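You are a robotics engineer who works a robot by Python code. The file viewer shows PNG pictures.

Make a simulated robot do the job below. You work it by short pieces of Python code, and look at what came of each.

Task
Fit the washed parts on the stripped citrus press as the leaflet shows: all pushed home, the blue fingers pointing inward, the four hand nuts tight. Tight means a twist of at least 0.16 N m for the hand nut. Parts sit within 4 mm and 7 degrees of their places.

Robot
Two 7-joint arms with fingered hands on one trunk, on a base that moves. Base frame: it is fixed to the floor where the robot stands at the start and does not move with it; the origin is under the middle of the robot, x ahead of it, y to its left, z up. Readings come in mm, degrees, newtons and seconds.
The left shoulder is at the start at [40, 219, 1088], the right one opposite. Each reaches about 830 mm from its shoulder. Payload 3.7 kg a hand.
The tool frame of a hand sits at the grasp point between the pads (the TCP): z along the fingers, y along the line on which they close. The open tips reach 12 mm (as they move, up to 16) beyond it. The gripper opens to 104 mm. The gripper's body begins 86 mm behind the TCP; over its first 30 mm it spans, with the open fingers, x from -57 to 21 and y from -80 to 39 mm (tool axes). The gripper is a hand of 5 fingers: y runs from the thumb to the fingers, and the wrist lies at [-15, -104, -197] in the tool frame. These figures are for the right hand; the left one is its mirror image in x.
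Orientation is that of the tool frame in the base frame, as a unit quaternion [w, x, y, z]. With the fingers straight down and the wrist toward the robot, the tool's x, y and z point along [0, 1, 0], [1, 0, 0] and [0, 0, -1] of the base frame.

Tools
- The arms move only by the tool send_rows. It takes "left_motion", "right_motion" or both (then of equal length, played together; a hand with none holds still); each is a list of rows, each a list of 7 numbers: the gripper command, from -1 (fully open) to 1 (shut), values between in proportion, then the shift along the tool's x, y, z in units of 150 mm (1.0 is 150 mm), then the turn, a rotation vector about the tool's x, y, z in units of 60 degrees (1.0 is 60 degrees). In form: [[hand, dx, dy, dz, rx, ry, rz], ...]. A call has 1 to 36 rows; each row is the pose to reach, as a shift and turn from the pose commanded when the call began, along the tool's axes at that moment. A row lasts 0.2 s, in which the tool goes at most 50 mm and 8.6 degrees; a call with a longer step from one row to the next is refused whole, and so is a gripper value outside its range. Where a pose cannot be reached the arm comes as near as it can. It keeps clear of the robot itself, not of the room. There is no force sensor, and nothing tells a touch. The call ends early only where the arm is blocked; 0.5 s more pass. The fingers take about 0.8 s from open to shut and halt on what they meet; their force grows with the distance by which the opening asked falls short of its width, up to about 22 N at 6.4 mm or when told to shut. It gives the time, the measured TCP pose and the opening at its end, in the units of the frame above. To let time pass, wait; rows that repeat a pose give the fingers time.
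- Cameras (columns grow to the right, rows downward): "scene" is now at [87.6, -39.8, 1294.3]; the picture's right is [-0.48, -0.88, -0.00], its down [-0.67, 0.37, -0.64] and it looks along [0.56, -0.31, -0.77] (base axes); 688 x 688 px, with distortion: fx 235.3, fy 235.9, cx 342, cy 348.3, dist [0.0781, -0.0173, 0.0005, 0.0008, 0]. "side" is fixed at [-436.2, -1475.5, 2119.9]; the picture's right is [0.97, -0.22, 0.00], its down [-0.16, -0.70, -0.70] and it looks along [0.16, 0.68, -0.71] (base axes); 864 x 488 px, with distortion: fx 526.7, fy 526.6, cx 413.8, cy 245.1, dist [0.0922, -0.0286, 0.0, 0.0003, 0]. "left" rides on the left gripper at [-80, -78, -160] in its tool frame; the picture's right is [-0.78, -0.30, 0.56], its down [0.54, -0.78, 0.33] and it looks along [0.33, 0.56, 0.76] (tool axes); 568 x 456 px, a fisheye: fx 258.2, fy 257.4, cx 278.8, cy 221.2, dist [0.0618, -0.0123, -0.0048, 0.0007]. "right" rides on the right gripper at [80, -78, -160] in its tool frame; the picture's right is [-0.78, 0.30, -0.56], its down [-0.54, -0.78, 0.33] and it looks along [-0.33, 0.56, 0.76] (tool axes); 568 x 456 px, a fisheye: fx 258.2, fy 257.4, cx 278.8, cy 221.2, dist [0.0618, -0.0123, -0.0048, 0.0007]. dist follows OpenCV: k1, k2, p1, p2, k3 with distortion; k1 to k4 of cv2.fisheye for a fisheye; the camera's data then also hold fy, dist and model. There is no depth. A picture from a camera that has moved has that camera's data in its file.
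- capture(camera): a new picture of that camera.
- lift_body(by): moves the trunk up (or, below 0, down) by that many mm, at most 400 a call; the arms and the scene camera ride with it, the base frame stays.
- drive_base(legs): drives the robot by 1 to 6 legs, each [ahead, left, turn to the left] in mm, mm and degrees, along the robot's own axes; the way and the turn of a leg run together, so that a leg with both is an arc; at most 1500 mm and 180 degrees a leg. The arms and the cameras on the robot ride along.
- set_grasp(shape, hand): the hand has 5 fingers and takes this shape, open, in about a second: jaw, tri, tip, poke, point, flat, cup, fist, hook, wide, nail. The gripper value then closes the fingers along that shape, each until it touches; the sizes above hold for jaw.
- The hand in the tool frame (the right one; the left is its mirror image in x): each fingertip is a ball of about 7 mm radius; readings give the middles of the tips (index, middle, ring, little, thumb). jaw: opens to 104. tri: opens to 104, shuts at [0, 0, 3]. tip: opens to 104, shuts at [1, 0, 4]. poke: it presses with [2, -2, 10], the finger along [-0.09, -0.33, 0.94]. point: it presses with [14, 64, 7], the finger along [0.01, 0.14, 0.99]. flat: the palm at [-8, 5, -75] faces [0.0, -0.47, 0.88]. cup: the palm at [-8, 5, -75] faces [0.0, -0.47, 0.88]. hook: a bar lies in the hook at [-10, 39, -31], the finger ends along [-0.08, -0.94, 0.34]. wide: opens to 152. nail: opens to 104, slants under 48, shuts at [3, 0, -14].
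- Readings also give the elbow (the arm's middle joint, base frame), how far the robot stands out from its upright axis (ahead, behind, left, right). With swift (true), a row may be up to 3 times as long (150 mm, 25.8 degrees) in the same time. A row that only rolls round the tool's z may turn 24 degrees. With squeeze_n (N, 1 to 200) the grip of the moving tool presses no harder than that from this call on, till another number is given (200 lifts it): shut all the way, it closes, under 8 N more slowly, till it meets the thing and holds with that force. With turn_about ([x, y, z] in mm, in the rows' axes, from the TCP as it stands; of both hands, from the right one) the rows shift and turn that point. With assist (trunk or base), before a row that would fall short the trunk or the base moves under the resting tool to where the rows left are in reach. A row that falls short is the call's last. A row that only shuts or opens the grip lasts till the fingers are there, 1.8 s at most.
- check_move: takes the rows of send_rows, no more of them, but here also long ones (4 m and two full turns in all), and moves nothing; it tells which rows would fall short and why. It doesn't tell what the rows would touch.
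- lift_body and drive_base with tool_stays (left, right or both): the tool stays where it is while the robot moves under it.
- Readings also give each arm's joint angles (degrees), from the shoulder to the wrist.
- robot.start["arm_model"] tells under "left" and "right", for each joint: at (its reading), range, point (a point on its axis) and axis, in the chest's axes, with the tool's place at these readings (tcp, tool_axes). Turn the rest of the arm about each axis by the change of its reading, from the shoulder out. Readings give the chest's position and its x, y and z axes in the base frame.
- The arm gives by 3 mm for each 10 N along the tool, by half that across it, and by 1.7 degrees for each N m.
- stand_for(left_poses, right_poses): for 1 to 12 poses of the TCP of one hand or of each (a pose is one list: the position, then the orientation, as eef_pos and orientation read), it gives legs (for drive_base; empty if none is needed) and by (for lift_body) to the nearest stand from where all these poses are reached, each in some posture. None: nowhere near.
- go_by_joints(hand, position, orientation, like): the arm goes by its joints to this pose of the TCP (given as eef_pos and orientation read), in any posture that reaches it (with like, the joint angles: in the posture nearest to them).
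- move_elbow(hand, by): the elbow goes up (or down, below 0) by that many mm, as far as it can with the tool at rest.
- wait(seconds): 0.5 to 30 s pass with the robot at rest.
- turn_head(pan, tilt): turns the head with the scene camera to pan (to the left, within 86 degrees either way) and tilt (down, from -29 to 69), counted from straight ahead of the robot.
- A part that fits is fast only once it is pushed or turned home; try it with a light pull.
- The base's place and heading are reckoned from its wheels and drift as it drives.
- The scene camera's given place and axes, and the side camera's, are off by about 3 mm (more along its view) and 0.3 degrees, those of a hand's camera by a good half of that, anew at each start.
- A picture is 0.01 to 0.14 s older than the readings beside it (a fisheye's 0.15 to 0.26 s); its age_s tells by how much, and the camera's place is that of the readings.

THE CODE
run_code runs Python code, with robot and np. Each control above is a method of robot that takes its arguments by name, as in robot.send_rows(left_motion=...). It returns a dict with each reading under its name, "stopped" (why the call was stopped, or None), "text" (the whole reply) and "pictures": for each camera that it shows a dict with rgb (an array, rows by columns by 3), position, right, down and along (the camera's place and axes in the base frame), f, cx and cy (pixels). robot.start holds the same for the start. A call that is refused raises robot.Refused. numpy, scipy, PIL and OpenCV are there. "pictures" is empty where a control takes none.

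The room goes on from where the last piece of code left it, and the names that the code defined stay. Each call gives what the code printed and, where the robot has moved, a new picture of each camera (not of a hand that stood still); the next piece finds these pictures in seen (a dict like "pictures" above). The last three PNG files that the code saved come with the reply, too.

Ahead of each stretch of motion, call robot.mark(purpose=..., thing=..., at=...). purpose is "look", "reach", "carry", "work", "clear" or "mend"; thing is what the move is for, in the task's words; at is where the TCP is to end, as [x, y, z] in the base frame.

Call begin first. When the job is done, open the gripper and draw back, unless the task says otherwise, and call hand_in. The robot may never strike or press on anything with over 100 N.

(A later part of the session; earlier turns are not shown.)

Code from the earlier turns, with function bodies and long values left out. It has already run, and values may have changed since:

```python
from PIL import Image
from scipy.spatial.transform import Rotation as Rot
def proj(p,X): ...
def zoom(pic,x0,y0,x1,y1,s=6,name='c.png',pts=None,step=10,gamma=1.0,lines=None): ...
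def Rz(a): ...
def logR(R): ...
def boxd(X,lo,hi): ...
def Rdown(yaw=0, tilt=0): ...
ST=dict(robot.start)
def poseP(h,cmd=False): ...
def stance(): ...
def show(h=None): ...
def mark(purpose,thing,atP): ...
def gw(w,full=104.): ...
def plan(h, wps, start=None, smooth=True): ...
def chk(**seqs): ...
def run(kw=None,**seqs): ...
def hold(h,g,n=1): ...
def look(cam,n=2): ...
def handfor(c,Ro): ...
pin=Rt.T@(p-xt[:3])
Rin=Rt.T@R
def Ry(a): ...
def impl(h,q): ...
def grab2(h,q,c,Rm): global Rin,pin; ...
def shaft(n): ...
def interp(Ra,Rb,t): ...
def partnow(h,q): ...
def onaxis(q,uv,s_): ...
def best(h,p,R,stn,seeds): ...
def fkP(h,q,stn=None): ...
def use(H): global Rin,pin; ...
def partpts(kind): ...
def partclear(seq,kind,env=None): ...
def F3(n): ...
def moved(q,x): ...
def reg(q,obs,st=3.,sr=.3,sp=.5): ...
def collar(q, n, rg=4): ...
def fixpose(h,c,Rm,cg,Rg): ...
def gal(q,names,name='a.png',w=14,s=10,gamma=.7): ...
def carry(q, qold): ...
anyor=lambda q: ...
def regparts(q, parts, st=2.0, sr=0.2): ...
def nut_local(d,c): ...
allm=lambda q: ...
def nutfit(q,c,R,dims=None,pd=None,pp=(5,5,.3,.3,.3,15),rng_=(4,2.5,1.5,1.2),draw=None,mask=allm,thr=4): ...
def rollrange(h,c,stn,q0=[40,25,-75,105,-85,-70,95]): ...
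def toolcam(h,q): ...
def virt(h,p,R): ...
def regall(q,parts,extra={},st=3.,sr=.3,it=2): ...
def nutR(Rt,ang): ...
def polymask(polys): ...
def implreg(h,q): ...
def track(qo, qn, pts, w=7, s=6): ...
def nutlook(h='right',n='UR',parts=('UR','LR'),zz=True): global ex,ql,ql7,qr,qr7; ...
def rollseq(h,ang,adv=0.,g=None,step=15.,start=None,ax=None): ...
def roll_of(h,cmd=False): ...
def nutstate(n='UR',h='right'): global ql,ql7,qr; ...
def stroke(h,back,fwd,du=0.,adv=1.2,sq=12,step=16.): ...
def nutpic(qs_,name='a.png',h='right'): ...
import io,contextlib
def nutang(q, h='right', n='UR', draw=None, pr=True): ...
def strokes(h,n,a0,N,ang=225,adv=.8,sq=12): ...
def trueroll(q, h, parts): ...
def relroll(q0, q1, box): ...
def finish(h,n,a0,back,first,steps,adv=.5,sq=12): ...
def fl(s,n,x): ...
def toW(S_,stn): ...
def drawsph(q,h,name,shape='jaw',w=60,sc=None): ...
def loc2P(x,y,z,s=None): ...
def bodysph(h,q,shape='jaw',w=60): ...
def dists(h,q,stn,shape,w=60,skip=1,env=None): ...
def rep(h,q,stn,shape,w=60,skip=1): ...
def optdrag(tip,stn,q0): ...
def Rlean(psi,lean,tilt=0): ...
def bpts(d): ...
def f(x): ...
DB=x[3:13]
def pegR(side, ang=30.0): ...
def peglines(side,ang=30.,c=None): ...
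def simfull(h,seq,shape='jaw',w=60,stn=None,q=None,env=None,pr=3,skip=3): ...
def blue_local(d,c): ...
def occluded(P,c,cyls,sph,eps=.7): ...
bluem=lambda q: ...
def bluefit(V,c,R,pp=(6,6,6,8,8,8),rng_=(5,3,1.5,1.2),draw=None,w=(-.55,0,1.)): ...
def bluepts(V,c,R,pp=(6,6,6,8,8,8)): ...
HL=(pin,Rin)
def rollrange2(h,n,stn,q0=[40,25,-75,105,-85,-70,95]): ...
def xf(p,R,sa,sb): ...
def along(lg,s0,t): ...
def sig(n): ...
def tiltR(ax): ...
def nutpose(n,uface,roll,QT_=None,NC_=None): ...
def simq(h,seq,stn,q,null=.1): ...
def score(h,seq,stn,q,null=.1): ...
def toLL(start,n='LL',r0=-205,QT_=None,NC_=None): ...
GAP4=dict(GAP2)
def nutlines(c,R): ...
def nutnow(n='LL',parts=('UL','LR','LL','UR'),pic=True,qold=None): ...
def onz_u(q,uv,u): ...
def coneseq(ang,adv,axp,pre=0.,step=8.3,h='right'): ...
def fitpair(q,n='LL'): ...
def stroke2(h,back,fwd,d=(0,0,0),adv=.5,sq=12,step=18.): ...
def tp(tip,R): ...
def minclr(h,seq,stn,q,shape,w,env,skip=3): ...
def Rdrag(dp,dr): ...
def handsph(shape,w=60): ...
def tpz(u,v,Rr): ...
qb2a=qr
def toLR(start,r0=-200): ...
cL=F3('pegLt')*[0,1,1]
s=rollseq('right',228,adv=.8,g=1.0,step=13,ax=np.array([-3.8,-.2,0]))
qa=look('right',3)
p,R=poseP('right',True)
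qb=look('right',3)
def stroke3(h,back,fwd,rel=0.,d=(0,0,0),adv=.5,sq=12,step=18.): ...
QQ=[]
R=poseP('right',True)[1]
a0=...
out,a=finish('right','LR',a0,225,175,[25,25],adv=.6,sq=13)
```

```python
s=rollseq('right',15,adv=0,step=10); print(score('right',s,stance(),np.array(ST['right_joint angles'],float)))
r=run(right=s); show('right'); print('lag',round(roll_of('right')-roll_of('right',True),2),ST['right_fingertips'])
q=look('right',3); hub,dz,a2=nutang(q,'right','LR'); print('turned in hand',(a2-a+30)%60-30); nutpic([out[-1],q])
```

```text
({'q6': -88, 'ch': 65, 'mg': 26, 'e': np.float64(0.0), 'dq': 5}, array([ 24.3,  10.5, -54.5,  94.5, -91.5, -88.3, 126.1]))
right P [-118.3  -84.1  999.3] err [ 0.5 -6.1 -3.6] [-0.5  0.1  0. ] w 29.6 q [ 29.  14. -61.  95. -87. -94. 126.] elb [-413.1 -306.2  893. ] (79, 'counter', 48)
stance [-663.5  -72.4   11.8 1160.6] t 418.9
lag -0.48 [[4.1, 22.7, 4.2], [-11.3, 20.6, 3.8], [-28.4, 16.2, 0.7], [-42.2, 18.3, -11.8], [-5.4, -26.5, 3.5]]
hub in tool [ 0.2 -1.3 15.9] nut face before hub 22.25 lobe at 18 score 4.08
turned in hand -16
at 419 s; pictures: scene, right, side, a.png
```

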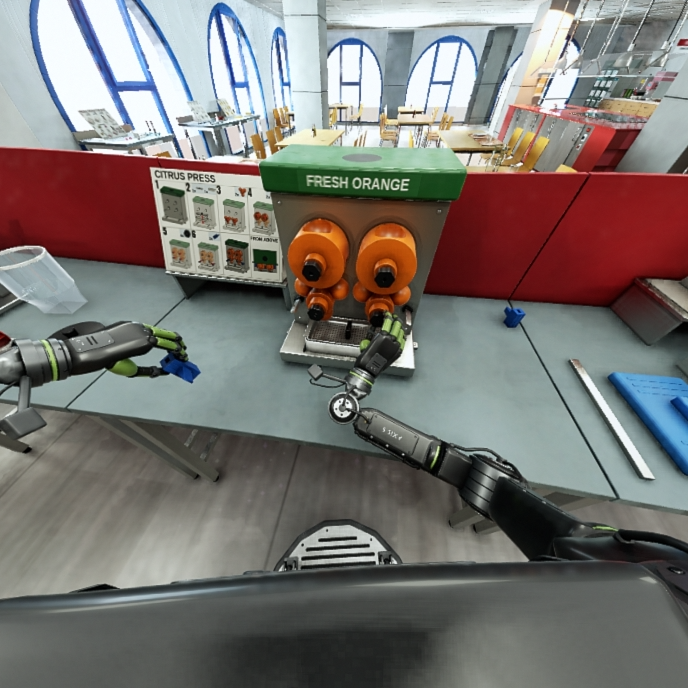

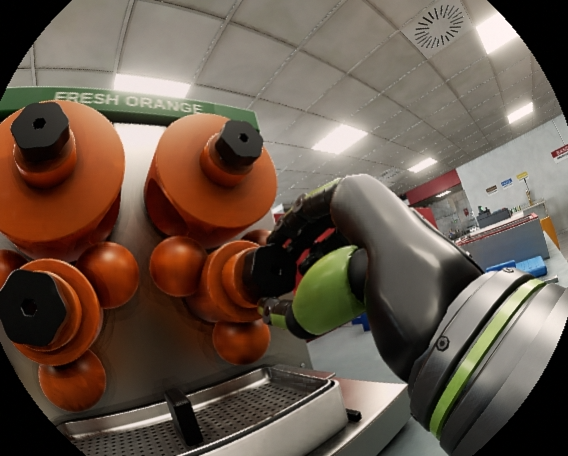

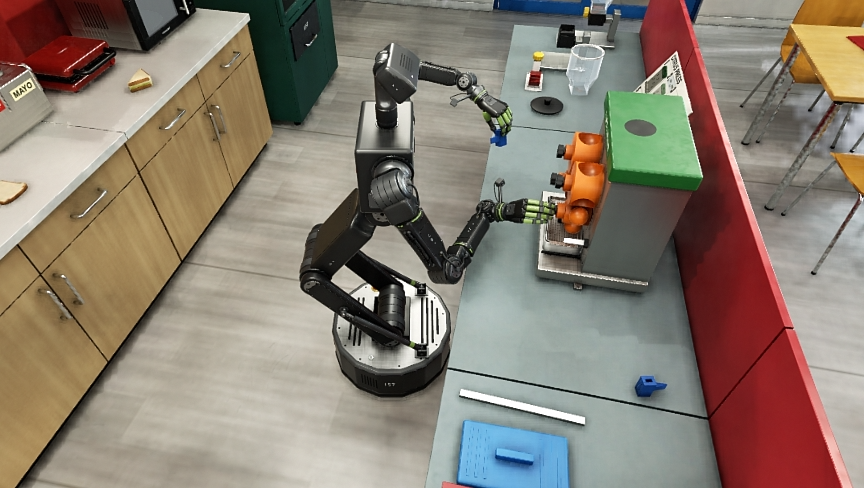

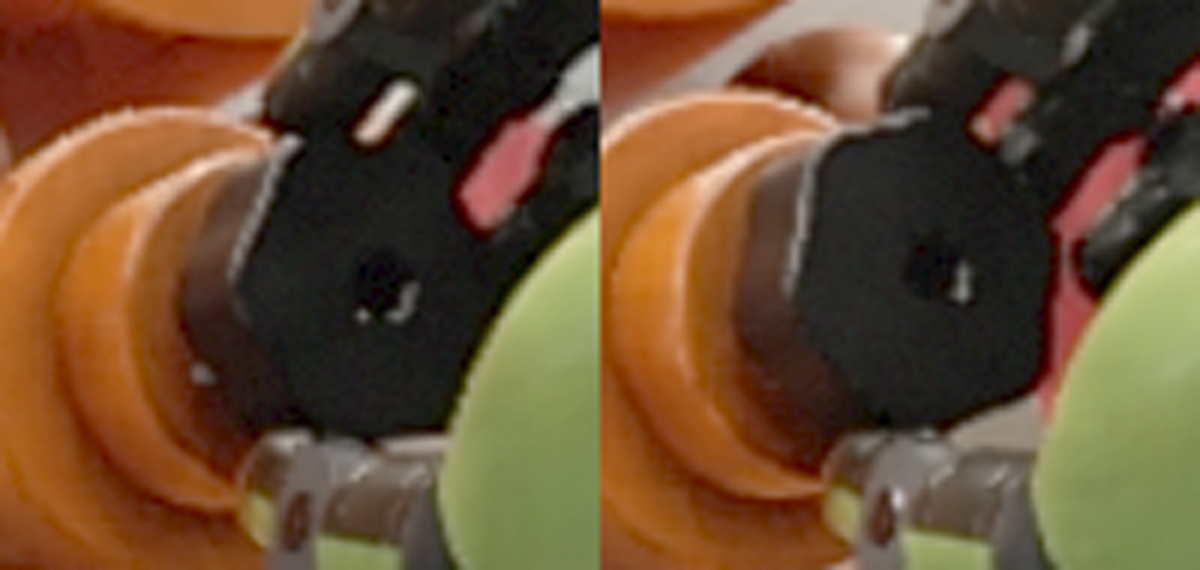

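```python
ql=look('left',5); use(HL); c,Rm=partnow('left',ql); c2,R2=bluefit([ql],c,Rm,pp=(3,3,3,6,6,6),rng_=(5,3,2,1.5,1.2),draw='a.png'); print(c2-c,np.degrees(logR(R2@Rm.T)))
pi_,Ri_=impl('left',ql); print('in tool',Ri_.T@(c2-pi_),np.round(Ri_.T@R2,3).tolist(),ST['left_fingertips'])
B2=np.array([166.5,-548.8,858]); cb,Rb=bluefit([qb2a],B2,Rz(8),pp=(8,8,.5,.5,.5,10),draw='b.png')
```

```text
part c [-315.8  325.2 1007.9] axis [-0.183, 0.346, 0.92] x [-0.64, -0.752, 0.156] dims [16.  14.2 58.9  8.5  4.2 53.   7.   2.1 20.5 38.9] n 97 med 0.28
[-0.9  0.  -0.2] [ 1.1 -0.9 -0.2]
in tool [ 7.4  0.8 -9.6] [[-0.941, -0.005, 0.338], [0.001, 1.0, 0.017], [-0.338, 0.016, -0.941]] [[-5.8, 16.4, 3.4], [11.1, 17.7, 4.5], [27.6, 12.0, 0.6], [42.4, 14.0, -12.8], [-0.1, -20.2, 3.0]]
part c [ 172.2 -556.5  851.3] axis [-0.013, 0.008, 1.0] x [0.966, 0.259, 0.01] dims [16.  14.2 58.9  8.5  4.2 53.   7.   2.1 20.5 38.9] n 106 med 0.21
at 419 s; pictures: a.png, b.png
```

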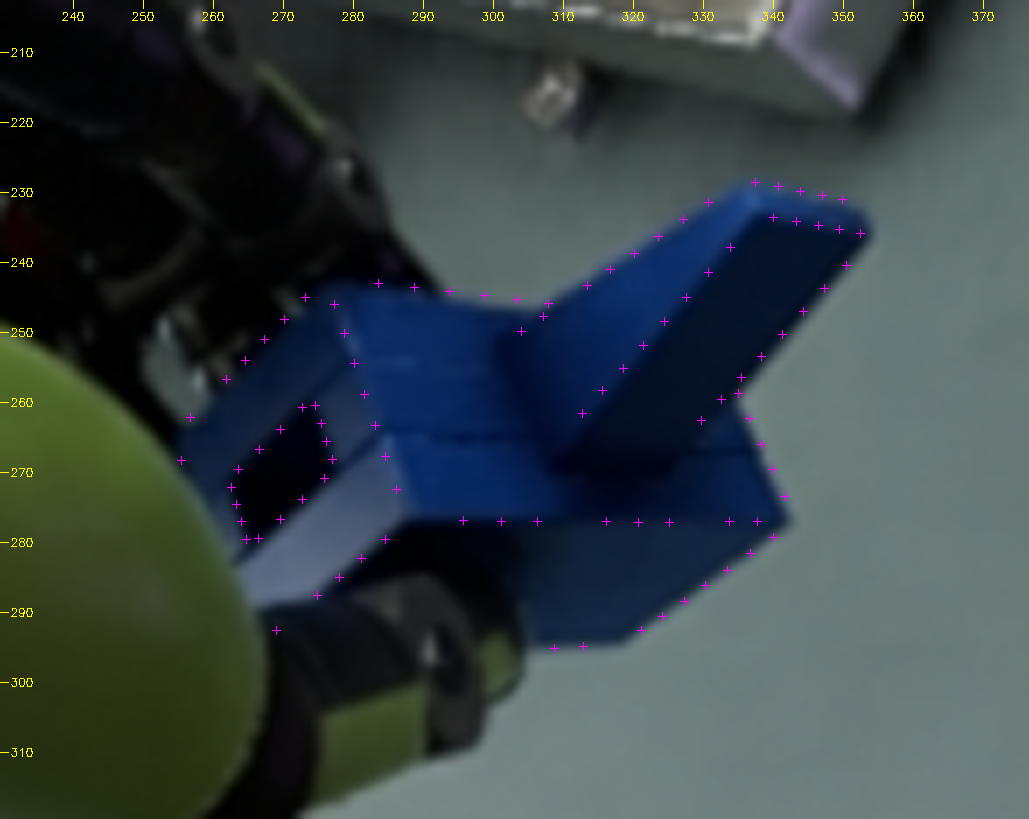

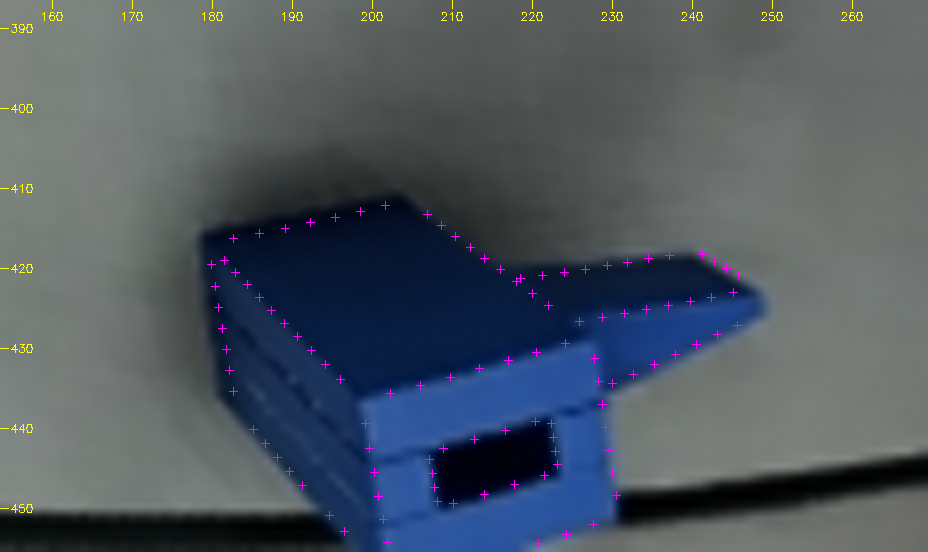

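```python
grab2('left',ql,c2,R2); HL=(pin,Rin)
pL1,RL1=handfor(cL+[-145,0,0],pegR('L')); pL2,_=handfor(cL+[-69.5,0,0],pegR('L'))
qlc=np.array(ST['left_joint angles'],float); p0,R0=poseP('left',True); stn=stance()
GAP6=dict(GAP4); GAP6.pop('pegL')
for nm,w in {'direct':[(pL1,RL1,None,30)],
  'a':[((-260,290,985),Rdown(-5,30)@Ry(12),None,35),(pL1+[-40,40,10],Rdown(5,75)@Ry(15)@Rz(-15),None,35),(pL1,RL1,None,25)],
  'b':[((-270,230,975),Rdown(-10,25)@Ry(12),None,35),(pL1+[-50,20,5],Rdown(10,65)@Ry(15)@Rz(-10),None,35),(pL1,RL1,None,25)],
  'c':[((-230,300,1000),Rdown(-40,70)@Ry(10),None,35),(pL1,RL1,None,30)]}.items():
    sl=plan('left',w); Q,E=simq('left',sl,stn,qlc); print(nm,len(sl),score('left',sl,stn,qlc)[0],np.round(Q[-1]).astype(int).tolist(),'travel',round(np.abs(np.diff(Q,axis=0)).sum()),minclr('left',sl,stn,qlc,'jaw',28,GAP6))
B2=np.array([169,-552,858.]); cR=F3('pegRt')*[0,1,1]
seeds=[[50,50,-60,60,30,-50,50],[40,25,-75,105,-85,-70,95],[60,40,-80,120,-20,-40,0],[30,40,-40,120,-60,-30,40]]
for tilt in(0,20):
    Rg=Rdown(15,tilt); pg=B2+[0,0,-5]-Rg@[-2.6,-1.3,4]+[0,0,-4]; pin_=Rz(15).T@(pg-B2); Rin_=Rz(15).T@Rg
    for stn_ in((-520,-110,10),(-540,-150,10),(-560,-200,5),(-560,-160,15),(-600,-250,0),(-580,-220,10)):
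        s_=np.array([*stn_,1161.]); Ro=pegR('R')
        print(tilt,stn_,'grasp',best('right',pg,Rg,s_,seeds),'peg',best('right',cR+[-145,0,0]+Ro@pin_,Ro@Rin_,s_,seeds))
```

```text
part in tool [ 7.4  0.8 -9.6] axis [0.338, 0.017, -0.941]
direct 13 {'q6': -10, 'ch': 111, 'mg': 7, 'e': np.float64(0.1), 'dq': 70} [36, 21, -72, 92, -73, -90, 125] travel 745 (32, 'counter', 12, 14)
a 16 {'q6': -24, 'ch': 109, 'mg': 6, 'e': np.float64(0.0), 'dq': 30} [31, 19, -65, 92, -78, -85, 124] travel 624 (32, 'counter', 15, 14)
b 16 {'q6': -26, 'ch': 105, 'mg': 3, 'e': np.float64(0.0), 'dq': 37} [30, 19, -64, 92, -79, -84, 123] travel 616 (32, 'counter', 15, 14)
c 15 {'q6': 85, 'ch': 156, 'mg': 1, 'e': np.float64(1097.0), 'dq': 192} [169, 146, -146, 143, -163, 41, -155] travel 951 (185, 'counter', 1, 32)
0 (-520, -110, 10) grasp (32, [62, 50, -47, 34, 83, -55, -33], (194, 'counter', 164)) peg (6, [11, 53, -75, 134, -92, -59, 43], (13, 'counter', 14))
0 (-540, -150, 10) grasp (32, [64, 46, -49, 34, 79, -53, -29], (187, 'counter', 164)) peg (7, [16, 44, -75, 129, -85, -57, 37], (27, 'counter', 14))
0 (-560, -200, 5) grasp (7, [75, 25, -49, 9, 75, -51, -37], (155, 'counter', 164)) peg (7, [24, 31, -78, 121, -79, -53, 33], (59, 'counter', 14))
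0 (-560, -160, 15) grasp (31, [63, 50, -48, 33, 80, -53, -29], (194, 'counter', 164)) peg (7, [16, 46, -73, 129, -84, -60, 38], (37, 'counter', 14))
0 (-600, -250, 0) grasp (-9, None, None) peg (7, [33, 18, -80, 107, -74, -49, 34], (94, 'counter', 14))
0 (-580, -220, 10) grasp (16, [72, 32, -49, 18, 74, -51, -30], (166, 'counter', 164)) peg (7, [25, 31, -76, 119, -77, -56, 32], (71, 'counter', 14))
20 (-520, -110, 10) grasp (52, [40, 59, -34, 54, 99, -34, -41], (206, 'counter', 131)) peg (-6, [20, 62, -81, 124, -116, -55, 74], (81, 'counter', -13))
20 (-540, -150, 10) grasp (53, [46, 57, -44, 55, 95, -30, -32], (203, 'counter', 131)) peg (-6, [25, 54, -81, 121, -111, -51, 69], (79, 'counter', -13))
20 (-560, -200, 5) grasp (47, [57, 45, -54, 49, 86, -29, -25], (182, 'counter', 131)) peg (-6, [33, 41, -84, 114, -105, -45, 66], (103, 'counter', -13))
20 (-560, -160, 15) grasp (52, [42, 61, -41, 54, 97, -28, -32], (206, 'counter', 131)) peg (-6, [23, 56, -79, 121, -108, -53, 68], (88, 'counter', -13))
20 (-600, -250, 0) grasp (12, [69, 18, -43, 14, 86, -31, -48], (138, 'counter', 131)) peg (-6, [41, 26, -87, 101, -102, -42, 70], (126, 'counter', -13))
20 (-580, -220, 10) grasp (49, [56, 49, -55, 51, 85, -27, -20], (190, 'counter', 131)) peg (-6, [32, 41, -82, 113, -102, -46, 64], (113, 'counter', -13))
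at 419 s; pictures: none, as the robot has not moved
```

```python
SB=np.array([-555,-178,12,1161.]); Rg2=Rlean(15,10); pg2=B2+[0,0,-9]-Rg2@[-2.6,-1.3,4]
pin2=Rz(15).T@(pg2-B2); Rin2=Rz(15).T@Rg2; Ro=pegR('R')
print('grasp',best('right',pg2,Rg2,SB,seeds))
for u in(-145,-69.5):
    b=best('right',cR+[u,0,0]+Ro@pin2,Ro@Rin2,SB,seeds); print(u,b,{k:(round(d.min()),int(d.argmin())) for k,d in dists('right',np.array(b[1],float),SB,'jaw',30,1,GAP4).items() if d.min()<45})
pPre=pg2+[-15,5,75]; pT,RT=xf(pPre,Rg2,SB,stance()); print(pT)
p,R=poseP('right',True); qn=np.array(ST['right_joint angles'],float)
for nm,w in {'a':[(p+[-50,-8,3],R@Rz(-18),None,18),((-205,-170,985),Rdown(20,50),None,40),((-190,-280,950),Rdown(15,8),None,40),(pT,RT,None,45)],
             'b':[(p+[-50,-8,3],R@Rz(-18),None,18),((-205,-150,975),Rdown(15,45),None,40),((-185,-270,940),Rdown(10,0),None,40),(pT,RT,None,45)]}.items():
    sr=plan('right',w,start=(p,R,gw(62))); a,qT=score('right',sr,stance(),qn); print(nm,len(sr),a,np.round(qT).astype(int).tolist(),minclr('right',sr[3:],stance(),qn,'jaw',62,GAP4))
```

```text
grasp (-9, None, None)
-145 (11, [21, 45, -74, 133, -69, -54, 33], (47, 'counter', 41)) {'counter': (42, 28), 'LR': (34, 36)}
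-69.5 (20, [31, 45, -72, 123, -63, -48, 41], (121, 'counter', 41)) {'counter': (41, 28), 'drums': (28, 46), 'rot': (-24, 50), 'LR': (12, 38), 'pegR': (-2, 52)}
[  45.2 -441.3  928. ]
a 24 {'q6': -56, 'ch': 76, 'mg': 1, 'e': np.float64(44.5), 'dq': 17} [67, 49, -38, 39, 77, -67, -23] (37, 'LR', 0, 50)
b 24 {'q6': -66, 'ch': 71, 'mg': 1, 'e': np.float64(39.9), 'dq': 16} [66, 48, -34, 39, 74, -68, -23] (35, 'LR', 1, 50)
at 419 s; pictures: none, as the robot has not moved
```

```python
def rotd(S_,n):
    c=shaft(n); X=S_[:,:3]-c; rad=np.hypot(X[:,1],X[:,2]); out=[]
    for r_,u0,u1 in((36,-82.3,0),(23.5,-103.5,-82),(21.4,-125.5,-103)):
        out.append(np.hypot(np.maximum(rad-r_,0),np.maximum(np.maximum(u0-X[:,0],X[:,0]-u1),0)))
    for a in(-90,30,150): out.append(np.linalg.norm(X-[-42,52.3*np.cos(np.radians(a)),52.3*np.sin(np.radians(a))],axis=1)-28.1)
    return np.min(out,0)-S_[:,3]
def handclr(h,p,R,w,n):
    Hs=handsph('jaw',w)*[1 if h=='right' else -1,1,1,1]; S_=np.c_[Hs[:,:3]@R.T+p,Hs[:,3]]; d=rotd(S_,n); o={'rotor':(round(d.min()),int(d.argmin()))}
    for k in('counter','plate','tub','body','drums'):
        d=boxd(S_[:,:3],*GAP4[k])-S_[:,3]; o[k]=round(d.min())
    return o
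for lean in(5,8,10):
    Rg2=Rlean(15,lean); pg2=B2+[0,0,-9]-Rg2@[-2.6,-1.3,4]; pin2=Rz(15).T@(pg2-B2); Rin2=Rz(15).T@Rg2
    print('lean',lean,[handclr('right',cR+[-69.5,0,0]+Ro@pin2,Ro@Rin2,w,'LR') for w in(30,42)])
print('left',[handclr('left',pL2,RL1,w,'LL') for w in(26,40)])
Rg2=Rlean(15,8); pg2=B2+[0,0,-9]-Rg2@[-2.6,-1.3,4]; pin2=Rz(15).T@(pg2-B2); Rin2=Rz(15).T@Rg2
for stn_ in((-530,-190,5),(-530,-190,12),(-520,-220,5),(-540,-220,12),(-510,-180,0),(-500,-220,-5),(-550,-220,20),(-530,-250,8)):
    s_=np.array([*stn_,1161.]); print(stn_,round(np.hypot(stn_[0]+335,stn_[1]+523)),'grasp',best('right',pg2,Rg2,s_,seeds)[:2],'peg',best('right',cR+[-145,0,0]+Ro@pin2,Ro@Rin2,s_,seeds))
```

```text
lean 5 [{'rotor': (13, 22), 'counter': 28, 'plate': 69, 'tub': 49, 'body': 55, 'drums': 33}, {'rotor': (8, 22), 'counter': 28, 'plate': 69, 'tub': 49, 'body': 55, 'drums': 29}]
lean 8 [{'rotor': (13, 22), 'counter': 36, 'plate': 72, 'tub': 53, 'body': 55, 'drums': 30}, {'rotor': (8, 22), 'counter': 36, 'plate': 72, 'tub': 53, 'body': 55, 'drums': 27}]
lean 10 [{'rotor': (13, 22), 'counter': 42, 'plate': 74, 'tub': 53, 'body': 55, 'drums': 28}, {'rotor': (8, 22), 'counter': 42, 'plate': 74, 'tub': 55, 'body': 55, 'drums': 25}]
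left [{'rotor': (20, 6), 'counter': 67, 'plate': 59, 'tub': 15, 'body': 48, 'drums': 44}, {'rotor': (20, 6), 'counter': 67, 'plate': 59, 'tub': 15, 'body': 48, 'drums': 43}]
(-530, -190, 5) 386 grasp (25, [68, 36, -47, 27, 81, -57, -30]) peg (14, [21, 36, -77, 130, -70, -51, 28], (35, 'counter', 36))
(-530, -190, 12) 386 grasp (41, [59, 51, -46, 43, 84, -56, -22]) peg (11, [17, 40, -75, 133, -74, -56, 29], (24, 'counter', 36))
(-520, -220, 5) 355 grasp (40, [64, 40, -51, 42, 79, -55, -18]) peg (14, [21, 29, -78, 128, -70, -52, 24], (27, 'counter', 36))
(-540, -220, 12) 366 grasp (42, [60, 48, -48, 44, 82, -55, -18]) peg (15, [20, 34, -76, 129, -70, -56, 26], (37, 'counter', 36))
(-510, -180, 0) 385 grasp (24, [69, 31, -48, 26, 81, -57, -31]) peg (12, [20, 34, -78, 130, -71, -47, 27], (24, 'counter', 36))
(-500, -220, -5) 345 grasp (30, [69, 25, -52, 32, 77, -56, -23]) peg (10, [21, 23, -81, 125, -68, -45, 21], (19, 'counter', 33))
(-550, -220, 20) 372 grasp (48, [52, 60, -45, 50, 87, -52, -16]) peg (12, [16, 40, -72, 132, -72, -62, 28], (35, 'counter', 36))
(-530, -250, 8) 335 grasp (45, [62, 43, -52, 47, 78, -54, -11]) peg (16, [22, 25, -78, 124, -69, -55, 22], (35, 'counter', 31))
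at 419 s; pictures: none, as the robot has not moved
```

```python
SB=np.array([-552,-232,12.5,1161.]); print(best('right',pg2,Rg2,SB,seeds),best('right',cR+[-145,0,0]+Ro@pin2,Ro@Rin2,SB,seeds))
pPre=pg2+[-25,8,75]; pT,RT=xf(pPre,Rg2,SB,stance()); print(pT)
p,R=poseP('right',True)
w=[(p+[-50,-8,3],R@Rz(-18),None,18),((-196,-140,975),Rdown(33,55),None,35),((-200,-250,928),Rdown(36,14),None,38),((-120,-350,925),Rlean(28,4),None,42),(pT,RT,None,42)]
sr=[(p,R,gw(62))]+plan('right',w,start=(p,R,gw(62))); a,qT=score('right',sr,stance(),qn); print(len(sr),a,np.round(qT).astype(int).tolist(),minclr('right',sr[4:],stance(),qn,'jaw',62,GAP4))
sl=plan('left',[((-260,290,985),Rdown(-5,30)@Ry(12),None,25,6),(pL1+[-40,40,10],Rdown(5,75)@Ry(15)@Rz(-15),None,25,6),(pL1,RL1,None,16,6)]); print(len(sl),score('left',sl,stance(),qlc)[0],minclr('left',sl,stance(),qlc,'jaw',28,GAP6))
sl=hold('left',1.,len(sr)-len(sl))+sl if len(sl)<len(sr) else sl
r=chk(left=sl,right=sr+[sr[-1]]*(len(sl)-len(sr)))
```

```text
(38, [62, 46, -48, 40, 81, -55, -18], (186, 'counter', 161)) (17, [22, 33, -76, 127, -68, -57, 26], (50, 'counter', 36))
[  29.6 -390.2  927.9]
27 {'q6': -31, 'ch': 72, 'mg': 5, 'e': np.float64(0.0), 'dq': 20} [63, 55, -48, 59, 78, -62, -5] (35, 'LR', 0, 51)
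20 {'q6': -24, 'ch': 102, 'mg': 6, 'e': np.float64(0.0), 'dq': 26} (32, 'counter', 19, 14)
check: every row is in reach
left fingertips at the last pose, as now bent (base frame): [[355.0, -123.0, 971.0], [356.0, -107.0, 964.0], [352.0, -96.0, 952.0], [340.0, -79.0, 948.0], [347.0, -134.0, 937.0]]
right fingertips at the last pose, as now bent (base frame): [[290.0, -692.0, 924.0], [284.0, -707.0, 922.0], [277.0, -723.0, 923.0], [276.0, -739.0, 934.0], [240.0, -694.0, 924.0]]
at 419 s; pictures: scene, side
```

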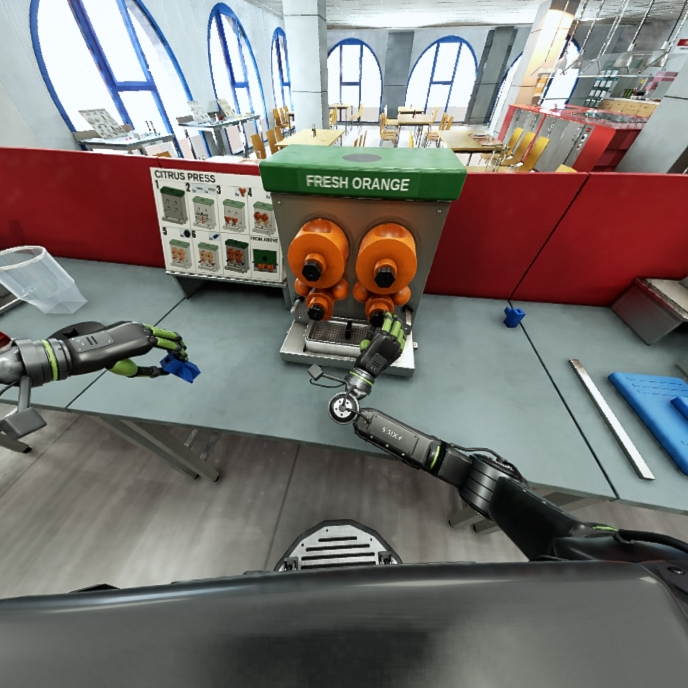

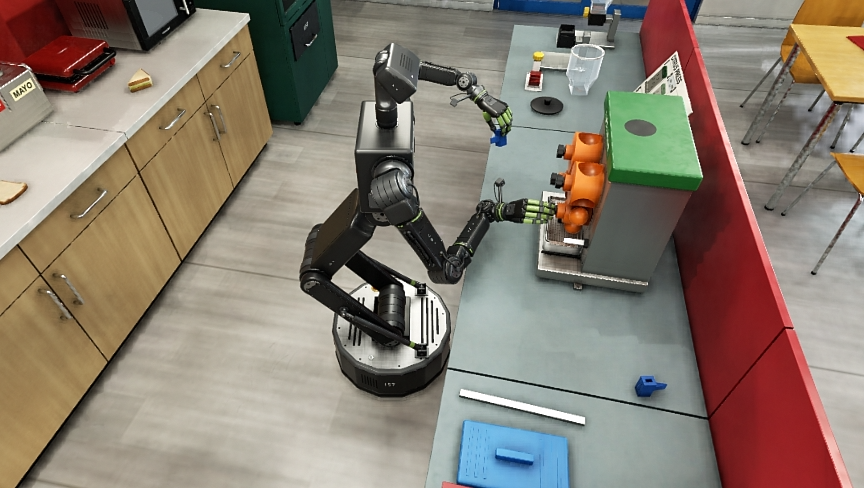

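```python
mark('clear','hand nut 4',sr[4][0])
r=run(right=sr[:5])
if not r.get('stopped'):
    sl=plan('left',[((-260,290,985),Rdown(-5,30)@Ry(12),None,25,6),(pL1+[-40,40,10],Rdown(5,75)@Ry(15)@Rz(-15),None,25,6),(pL1,RL1,None,16,6)])
    rr=sr[5:]; sl=hold('left',1.,len(rr)-len(sl))+sl
    mark('carry','blue finger 1',pL2)
    r=run({'squeeze_n':18},left=sl,right=rr); show()
ql=look('left',5); qs=look('scene',5)
Image.fromarray(ql['rgb']).save('a.png')
```

```text
left P [-131.7  157.3  953.4] err [ 1.8 -1.1  0. ] [0.2 0.  0. ] w 19.4 q [  48.   24.  -88.   93.  -62. -101.  130.] elb [-473.6  299.4  962.9] (130, 'counter', 26)
right P [  32.1 -394.   927.3] err [ 2.5 -3.8 -0.6] [-0.1 -0.3  0.1] w 61.0 q [ 72.  57. -66.  59.  87. -56.  -3.] elb [-354.1 -493.7 1112.4] (196, 'body', 156)
stance [-661.9  -76.4   11.8 1161.7] t 427.3
at 427 s; pictures: scene, right, left, side, a.png
```

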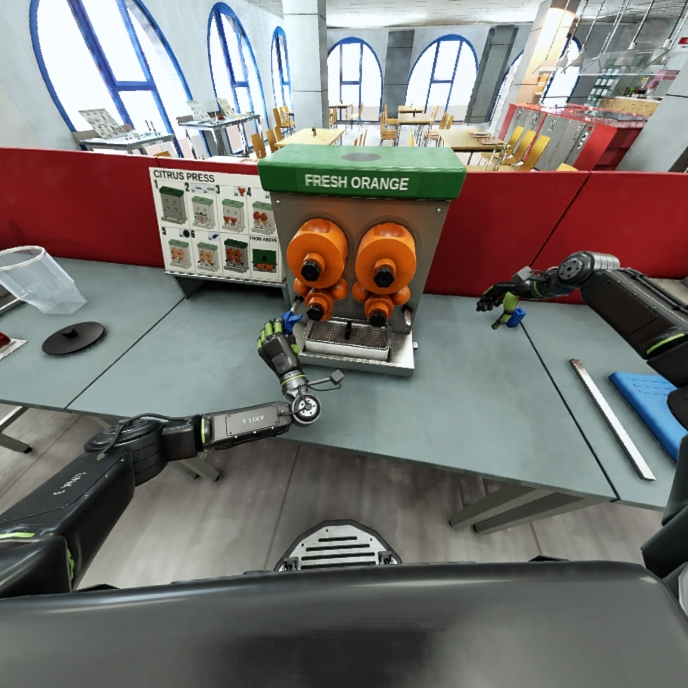

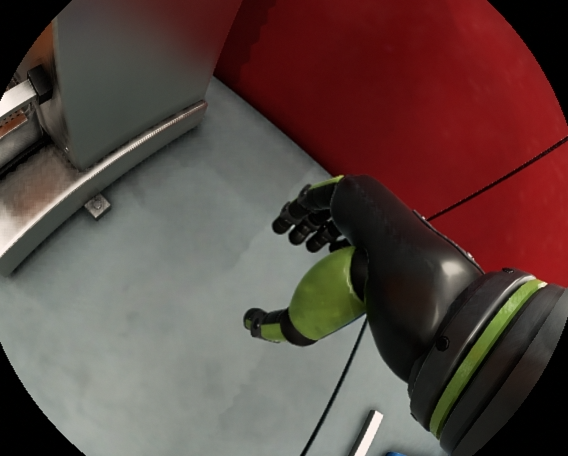

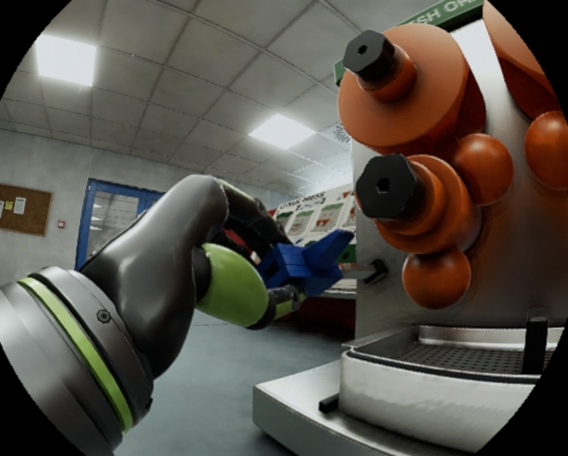

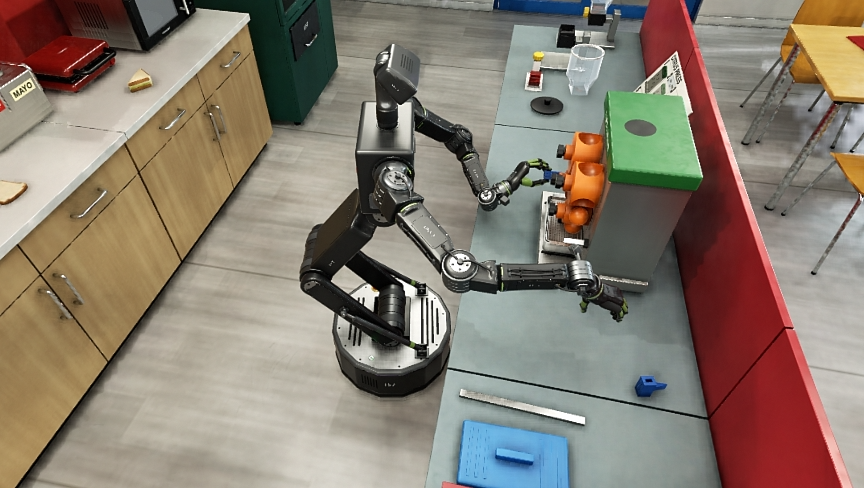

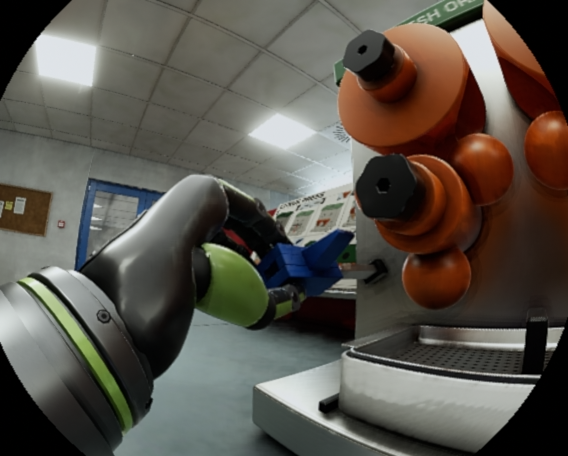

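```python
def bluelines(c,R):
    B={k:R@v+c for k,v in bpts(DB).items()}; L=[]
    for t_ in 'tbs': L.append(np.array([B[t_+k] for k in('++','+-','--','-+','++')]))
    L+=[np.array([B['t'+k],B['b'+k]]) for k in('++','+-','--','-+')]
    for i in '+-': L.append(np.array([B['rt'+i],B['ft'+i],B['fb'+i],B['rb'+i]]))
    return L
ql2=regall(ql,['UL','LL'],extra={tuple(shaft('LL')+[-125,0,0]):(383,185.5),tuple(shaft('UL')+[-125,0,0]):(361.7,49.3)},it=2)
qs2=regall(qs,['UL','UR','LL','LR'],it=2)
pi2,Ri2=implreg('left',ql2); use(HL); Rm=Ri2@Rin.T; c=pi2-Rm@pin
c2,R2=bluefit([ql2],c,Rm,pp=(2,2,2,4,4,4),rng_=(4,2,1.5,1.2)); print('off',c2-cL,np.degrees(logR(pegR('L').T@R2)),'| by grip',c-cL,np.degrees(logR(pegR('L').T@Rm)))
zoom(ql2,250,215,400,315,7,'a.png',gamma=.55,lines=peglines('L')+bluelines(c2,R2))
zoom(ql2,325,245,400,300,14,'b.png',gamma=.5,step=5)
uv=proj(qs2,cL+[-90,0,0])[0]; zoom(qs2,uv[0]-22,uv[1]-24,uv[0]+22,uv[1]+22,20,'c.png',gamma=.6,step=5,lines=peglines('L')+bluelines(c2,R2))
```

```text
reg [ 0.9  1.  -1.1] [0.24, -0.0, 0.03] res [[0.0, -0.8], [-0.5, -0.3], [0.2, 0.4], [0.2, 0.3]]
reg [ 0.9  1.1 -1.1] [0.25, 0.0, 0.03] res [[0.1, -0.8], [-0.6, -0.3], [0.2, 0.4], [0.2, 0.3]]
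reg [-0.7  0.1  1.1] [-0.03, 0.04, 0.01] res [[-0.0, -0.3], [-0.1, -0.3], [0.1, 0.4], [-0.0, 0.3]]
reg [-1.7  0.   1.8] [-0.08, 0.05, -0.0] res [[-0.1, -0.4], [-0.3, -0.3], [-0.0, 0.2], [0.9, 0.9]]
part c [-143.   161.5  951.8] axis [-1.0, 0.003, 0.016] x [0.006, -0.857, 0.515] dims [16.  14.2 58.9  8.5  4.2 53.   7.   2.1 20.5 38.9] n 71 med 0.29
off [-143.    -0.4   -0.3] [-0.9  0.3  1. ] | by grip [-143.4    0.6   -0.2] [-0.1 -0.  -0.3]
at 427 s; pictures: a.png, b.png, c.png
```

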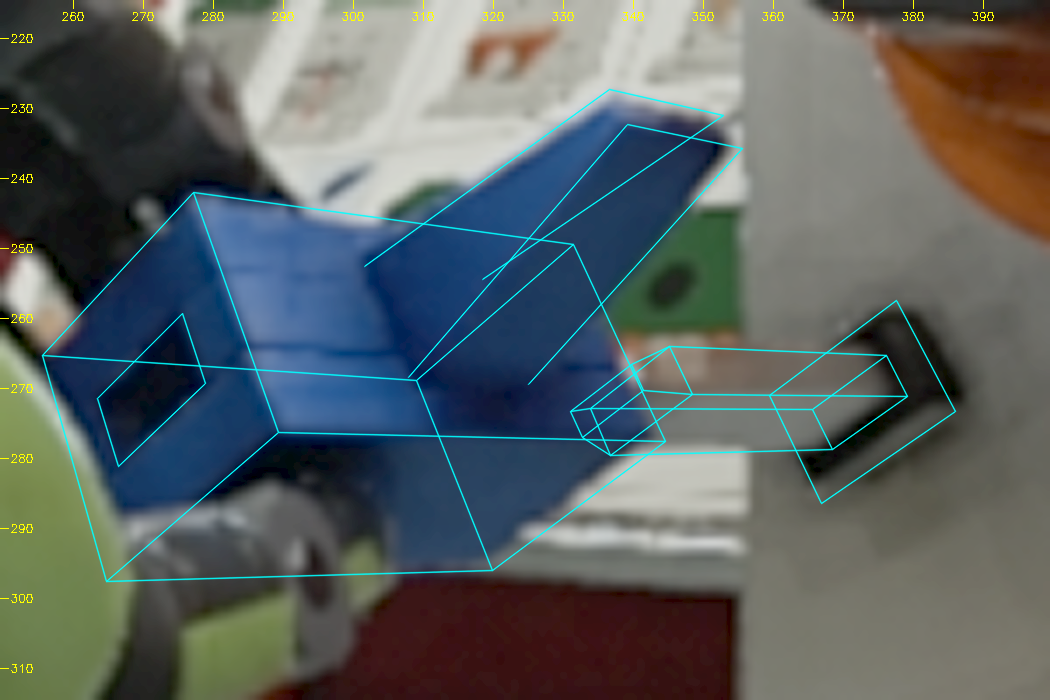

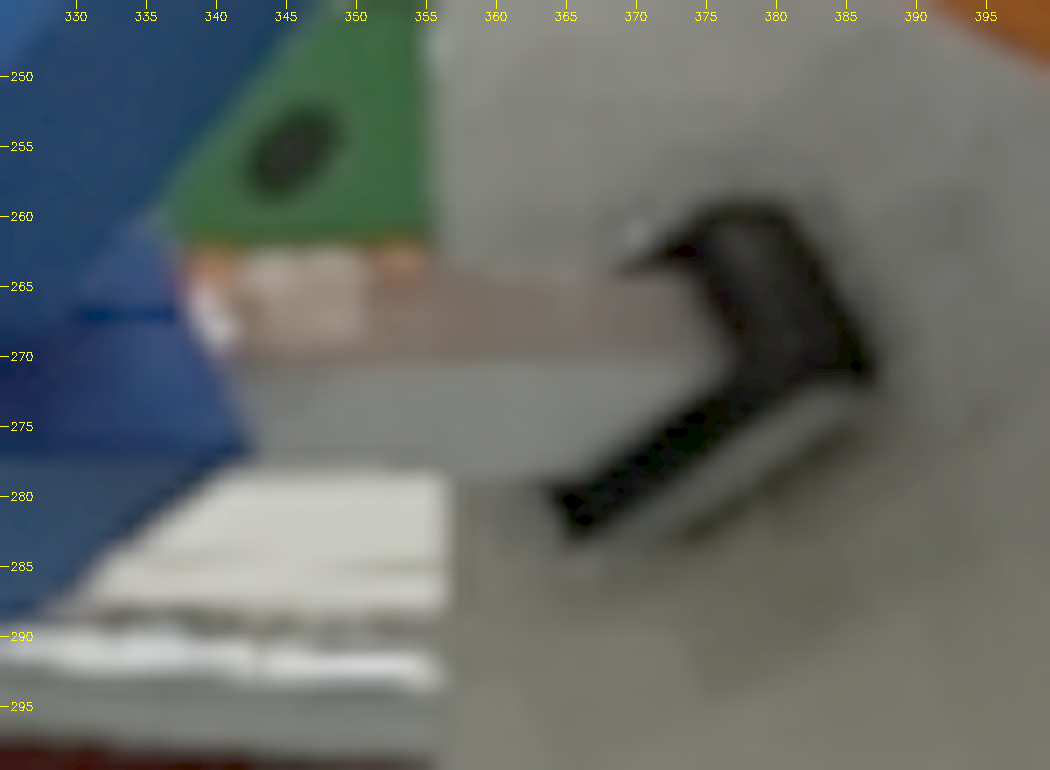

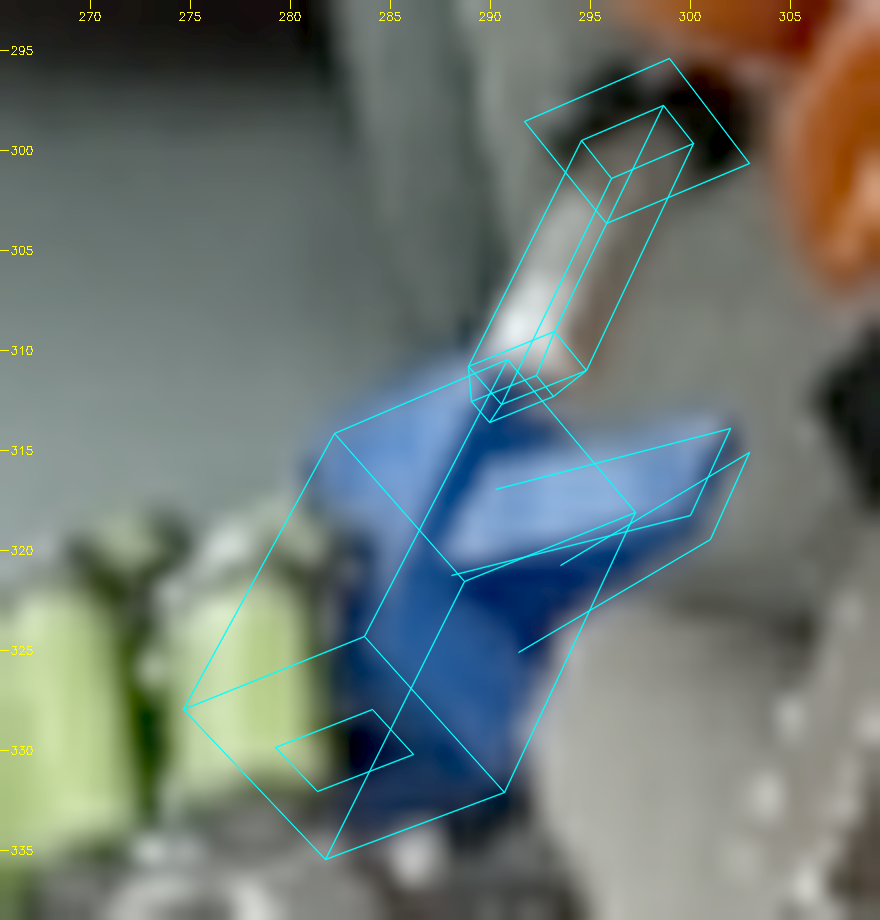

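```python
Rav=Rm@Rot.from_rotvec(.6*logR(Rm.T@R2)).as_matrix(); cav=(c2*.6+c*.4)
p1,R1=fixpose('left',cav,Rav,cL+[-134,-.3,.7],pegR('L')); print(p1-poseP('left',True)[0])
s=plan('left',[(p1,R1,None,5),(p1+[22,0,0],R1,None,3)],smooth=False)
r=run(left=s); show('left'); print(ST['left_fingertips'])
def bluenow(h,qold,side,pic='a.png'):
    q=look(h,4); n='L' if side=='L' else 'R'
    with contextlib.redirect_stdout(io.StringIO()):
        q2=reg(q,regparts(carry(q,qold),['U'+n,'L'+n]))
    pi2,Ri2=implreg(h,q2); Rm=Ri2@Rin.T; c=pi2-Rm@pin; cc=F3('peg'+side+'t')*[0,1,1]
    with contextlib.redirect_stdout(io.StringIO()): c2,R2=bluefit([q2],c,Rm,pp=(2,2,2,4,4,4),rng_=(4,2,1.5,1.2))
    print('reg',q2['x'][:3],'part',c2-cc,np.degrees(logR(pegR(side).T@R2)),'| by grip',c-cc,np.degrees(logR(pegR(side).T@Rm)))
    x0=250 if h=='left' else 165
    zoom(q2,x0,205,x0+150,315,7,pic,gamma=.55,lines=peglines(side)[3:4]+bluelines(c2,R2)); return q2,c2,R2
ql2,c2,R2=bluenow('left',ql2,'L')
```

```text
[ 9.1 -0.3  1. ]
left P [-100.9  158.9  955.8] err [1.4 0.8 1.4] [-0.2  0.2 -0.3] w 20.0 q [ 49.  21. -86.  86. -61. -97. 132.] elb [-460.8  288.1  963.6] (124, 'counter', 26)
stance [-661.8  -76.8   11.8 1161.7] t 429.6
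[[-5.8, 16.4, 3.4], [11.1, 17.7, 4.5], [27.6, 12.0, 0.6], [42.4, 14.0, -12.8], [-1.4, -20.2, 3.0]]
reg [-4.2  0.1 -0.5] part [-116.7    0.1    1. ] [-2.7 -1.4  1.2] | by grip [-116.7    0.4    1. ] [ 0.2 -0.4 -0.4]
at 430 s; pictures: scene, left, side, a.png
```

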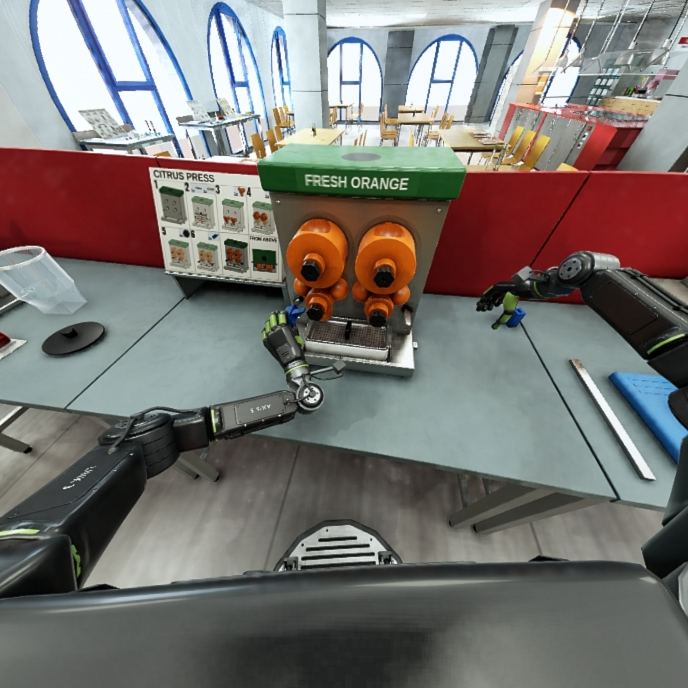

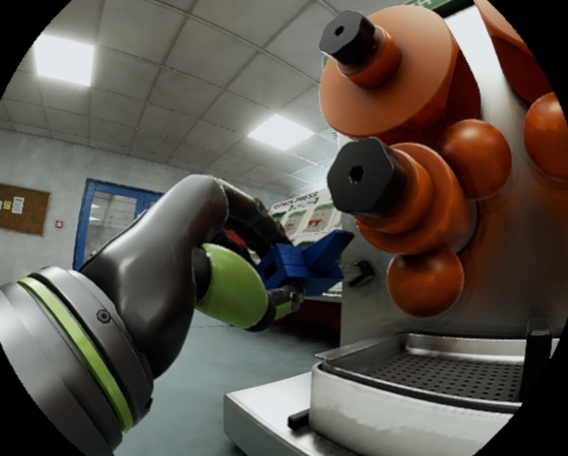

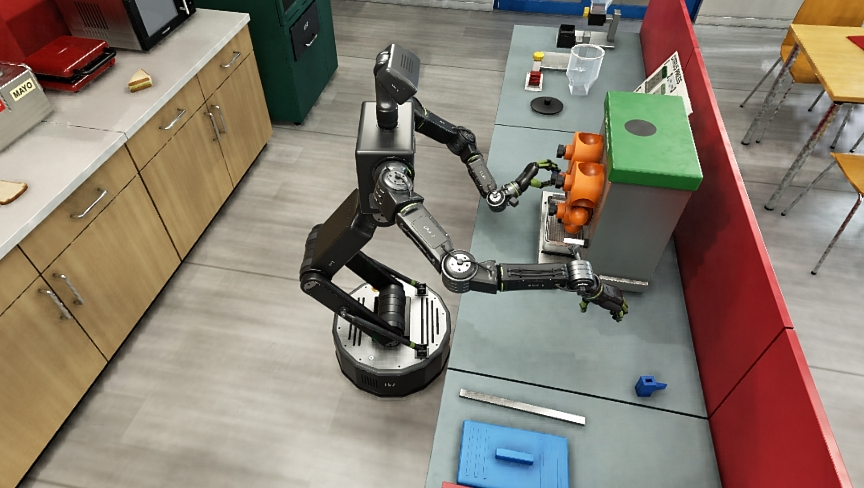

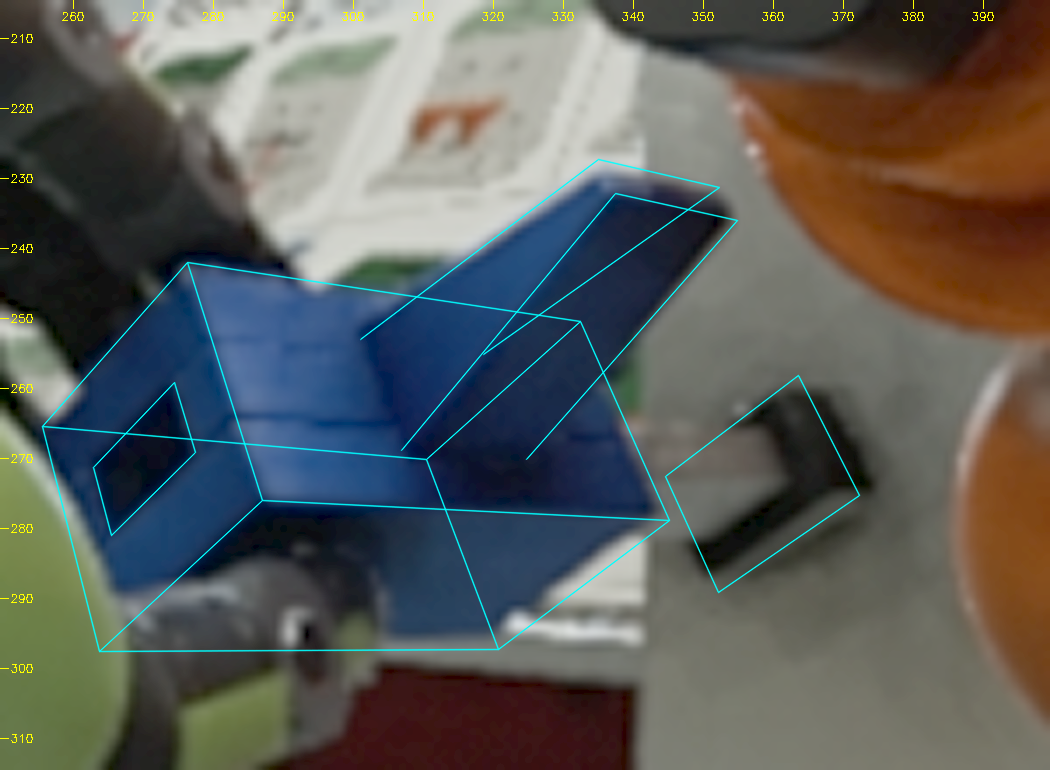

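```python
p,R=poseP('left',True)
mark('work','blue finger 1',p+[45,0,0])
s=plan('left',[(p+[36,0,-.3],None,None,6),(p+[45.5,0,-.3],None,None,3)],smooth=False)
r=run(left=s); show('left'); print(ST['left_fingertips'])
ql2,c2,R2=bluenow('left',ql2,'L')
zoom(ql2,290,225,380,305,12,'b.png',gamma=.5,step=5)
qs=look('scene',5); qs2=carry(qs,qs2); uv=proj(qs2,cL+[-40,0,0])[0]; zoom(qs2,uv[0]-22,uv[1]-22,uv[0]+22,uv[1]+24,20,'c.png',gamma=.6,step=5,lines=bluelines(cL+[-69.5,0,0],pegR('L')))
```

```text
left P [-59.8 156.9 955.7] err [-3.  -1.2  1.6] [ 0.2 -0.1  0. ] w 20.2 q [ 51.  16. -84.  74. -60. -92. 136.] elb [-445.5  258.2  970.3] (113, 'counter', 23)
stance [-663.   -76.9   11.8 1159.8] t 432.1
[[-6.7, 15.6, 3.7], [10.7, 17.3, 4.3], [27.6, 12.0, 0.6], [42.4, 14.0, -12.8], [-0.4, -19.7, 3.2]]
reg [-2.7  0.  -0.6] part [-72.2  -0.4  -0.2] [-1.1 -0.7  0.3] | by grip [-72.6  -0.8   0.3] [ 1.  -0.4 -0.2]
at 432 s; pictures: scene, left, side, a.png, b.png, c.png
```

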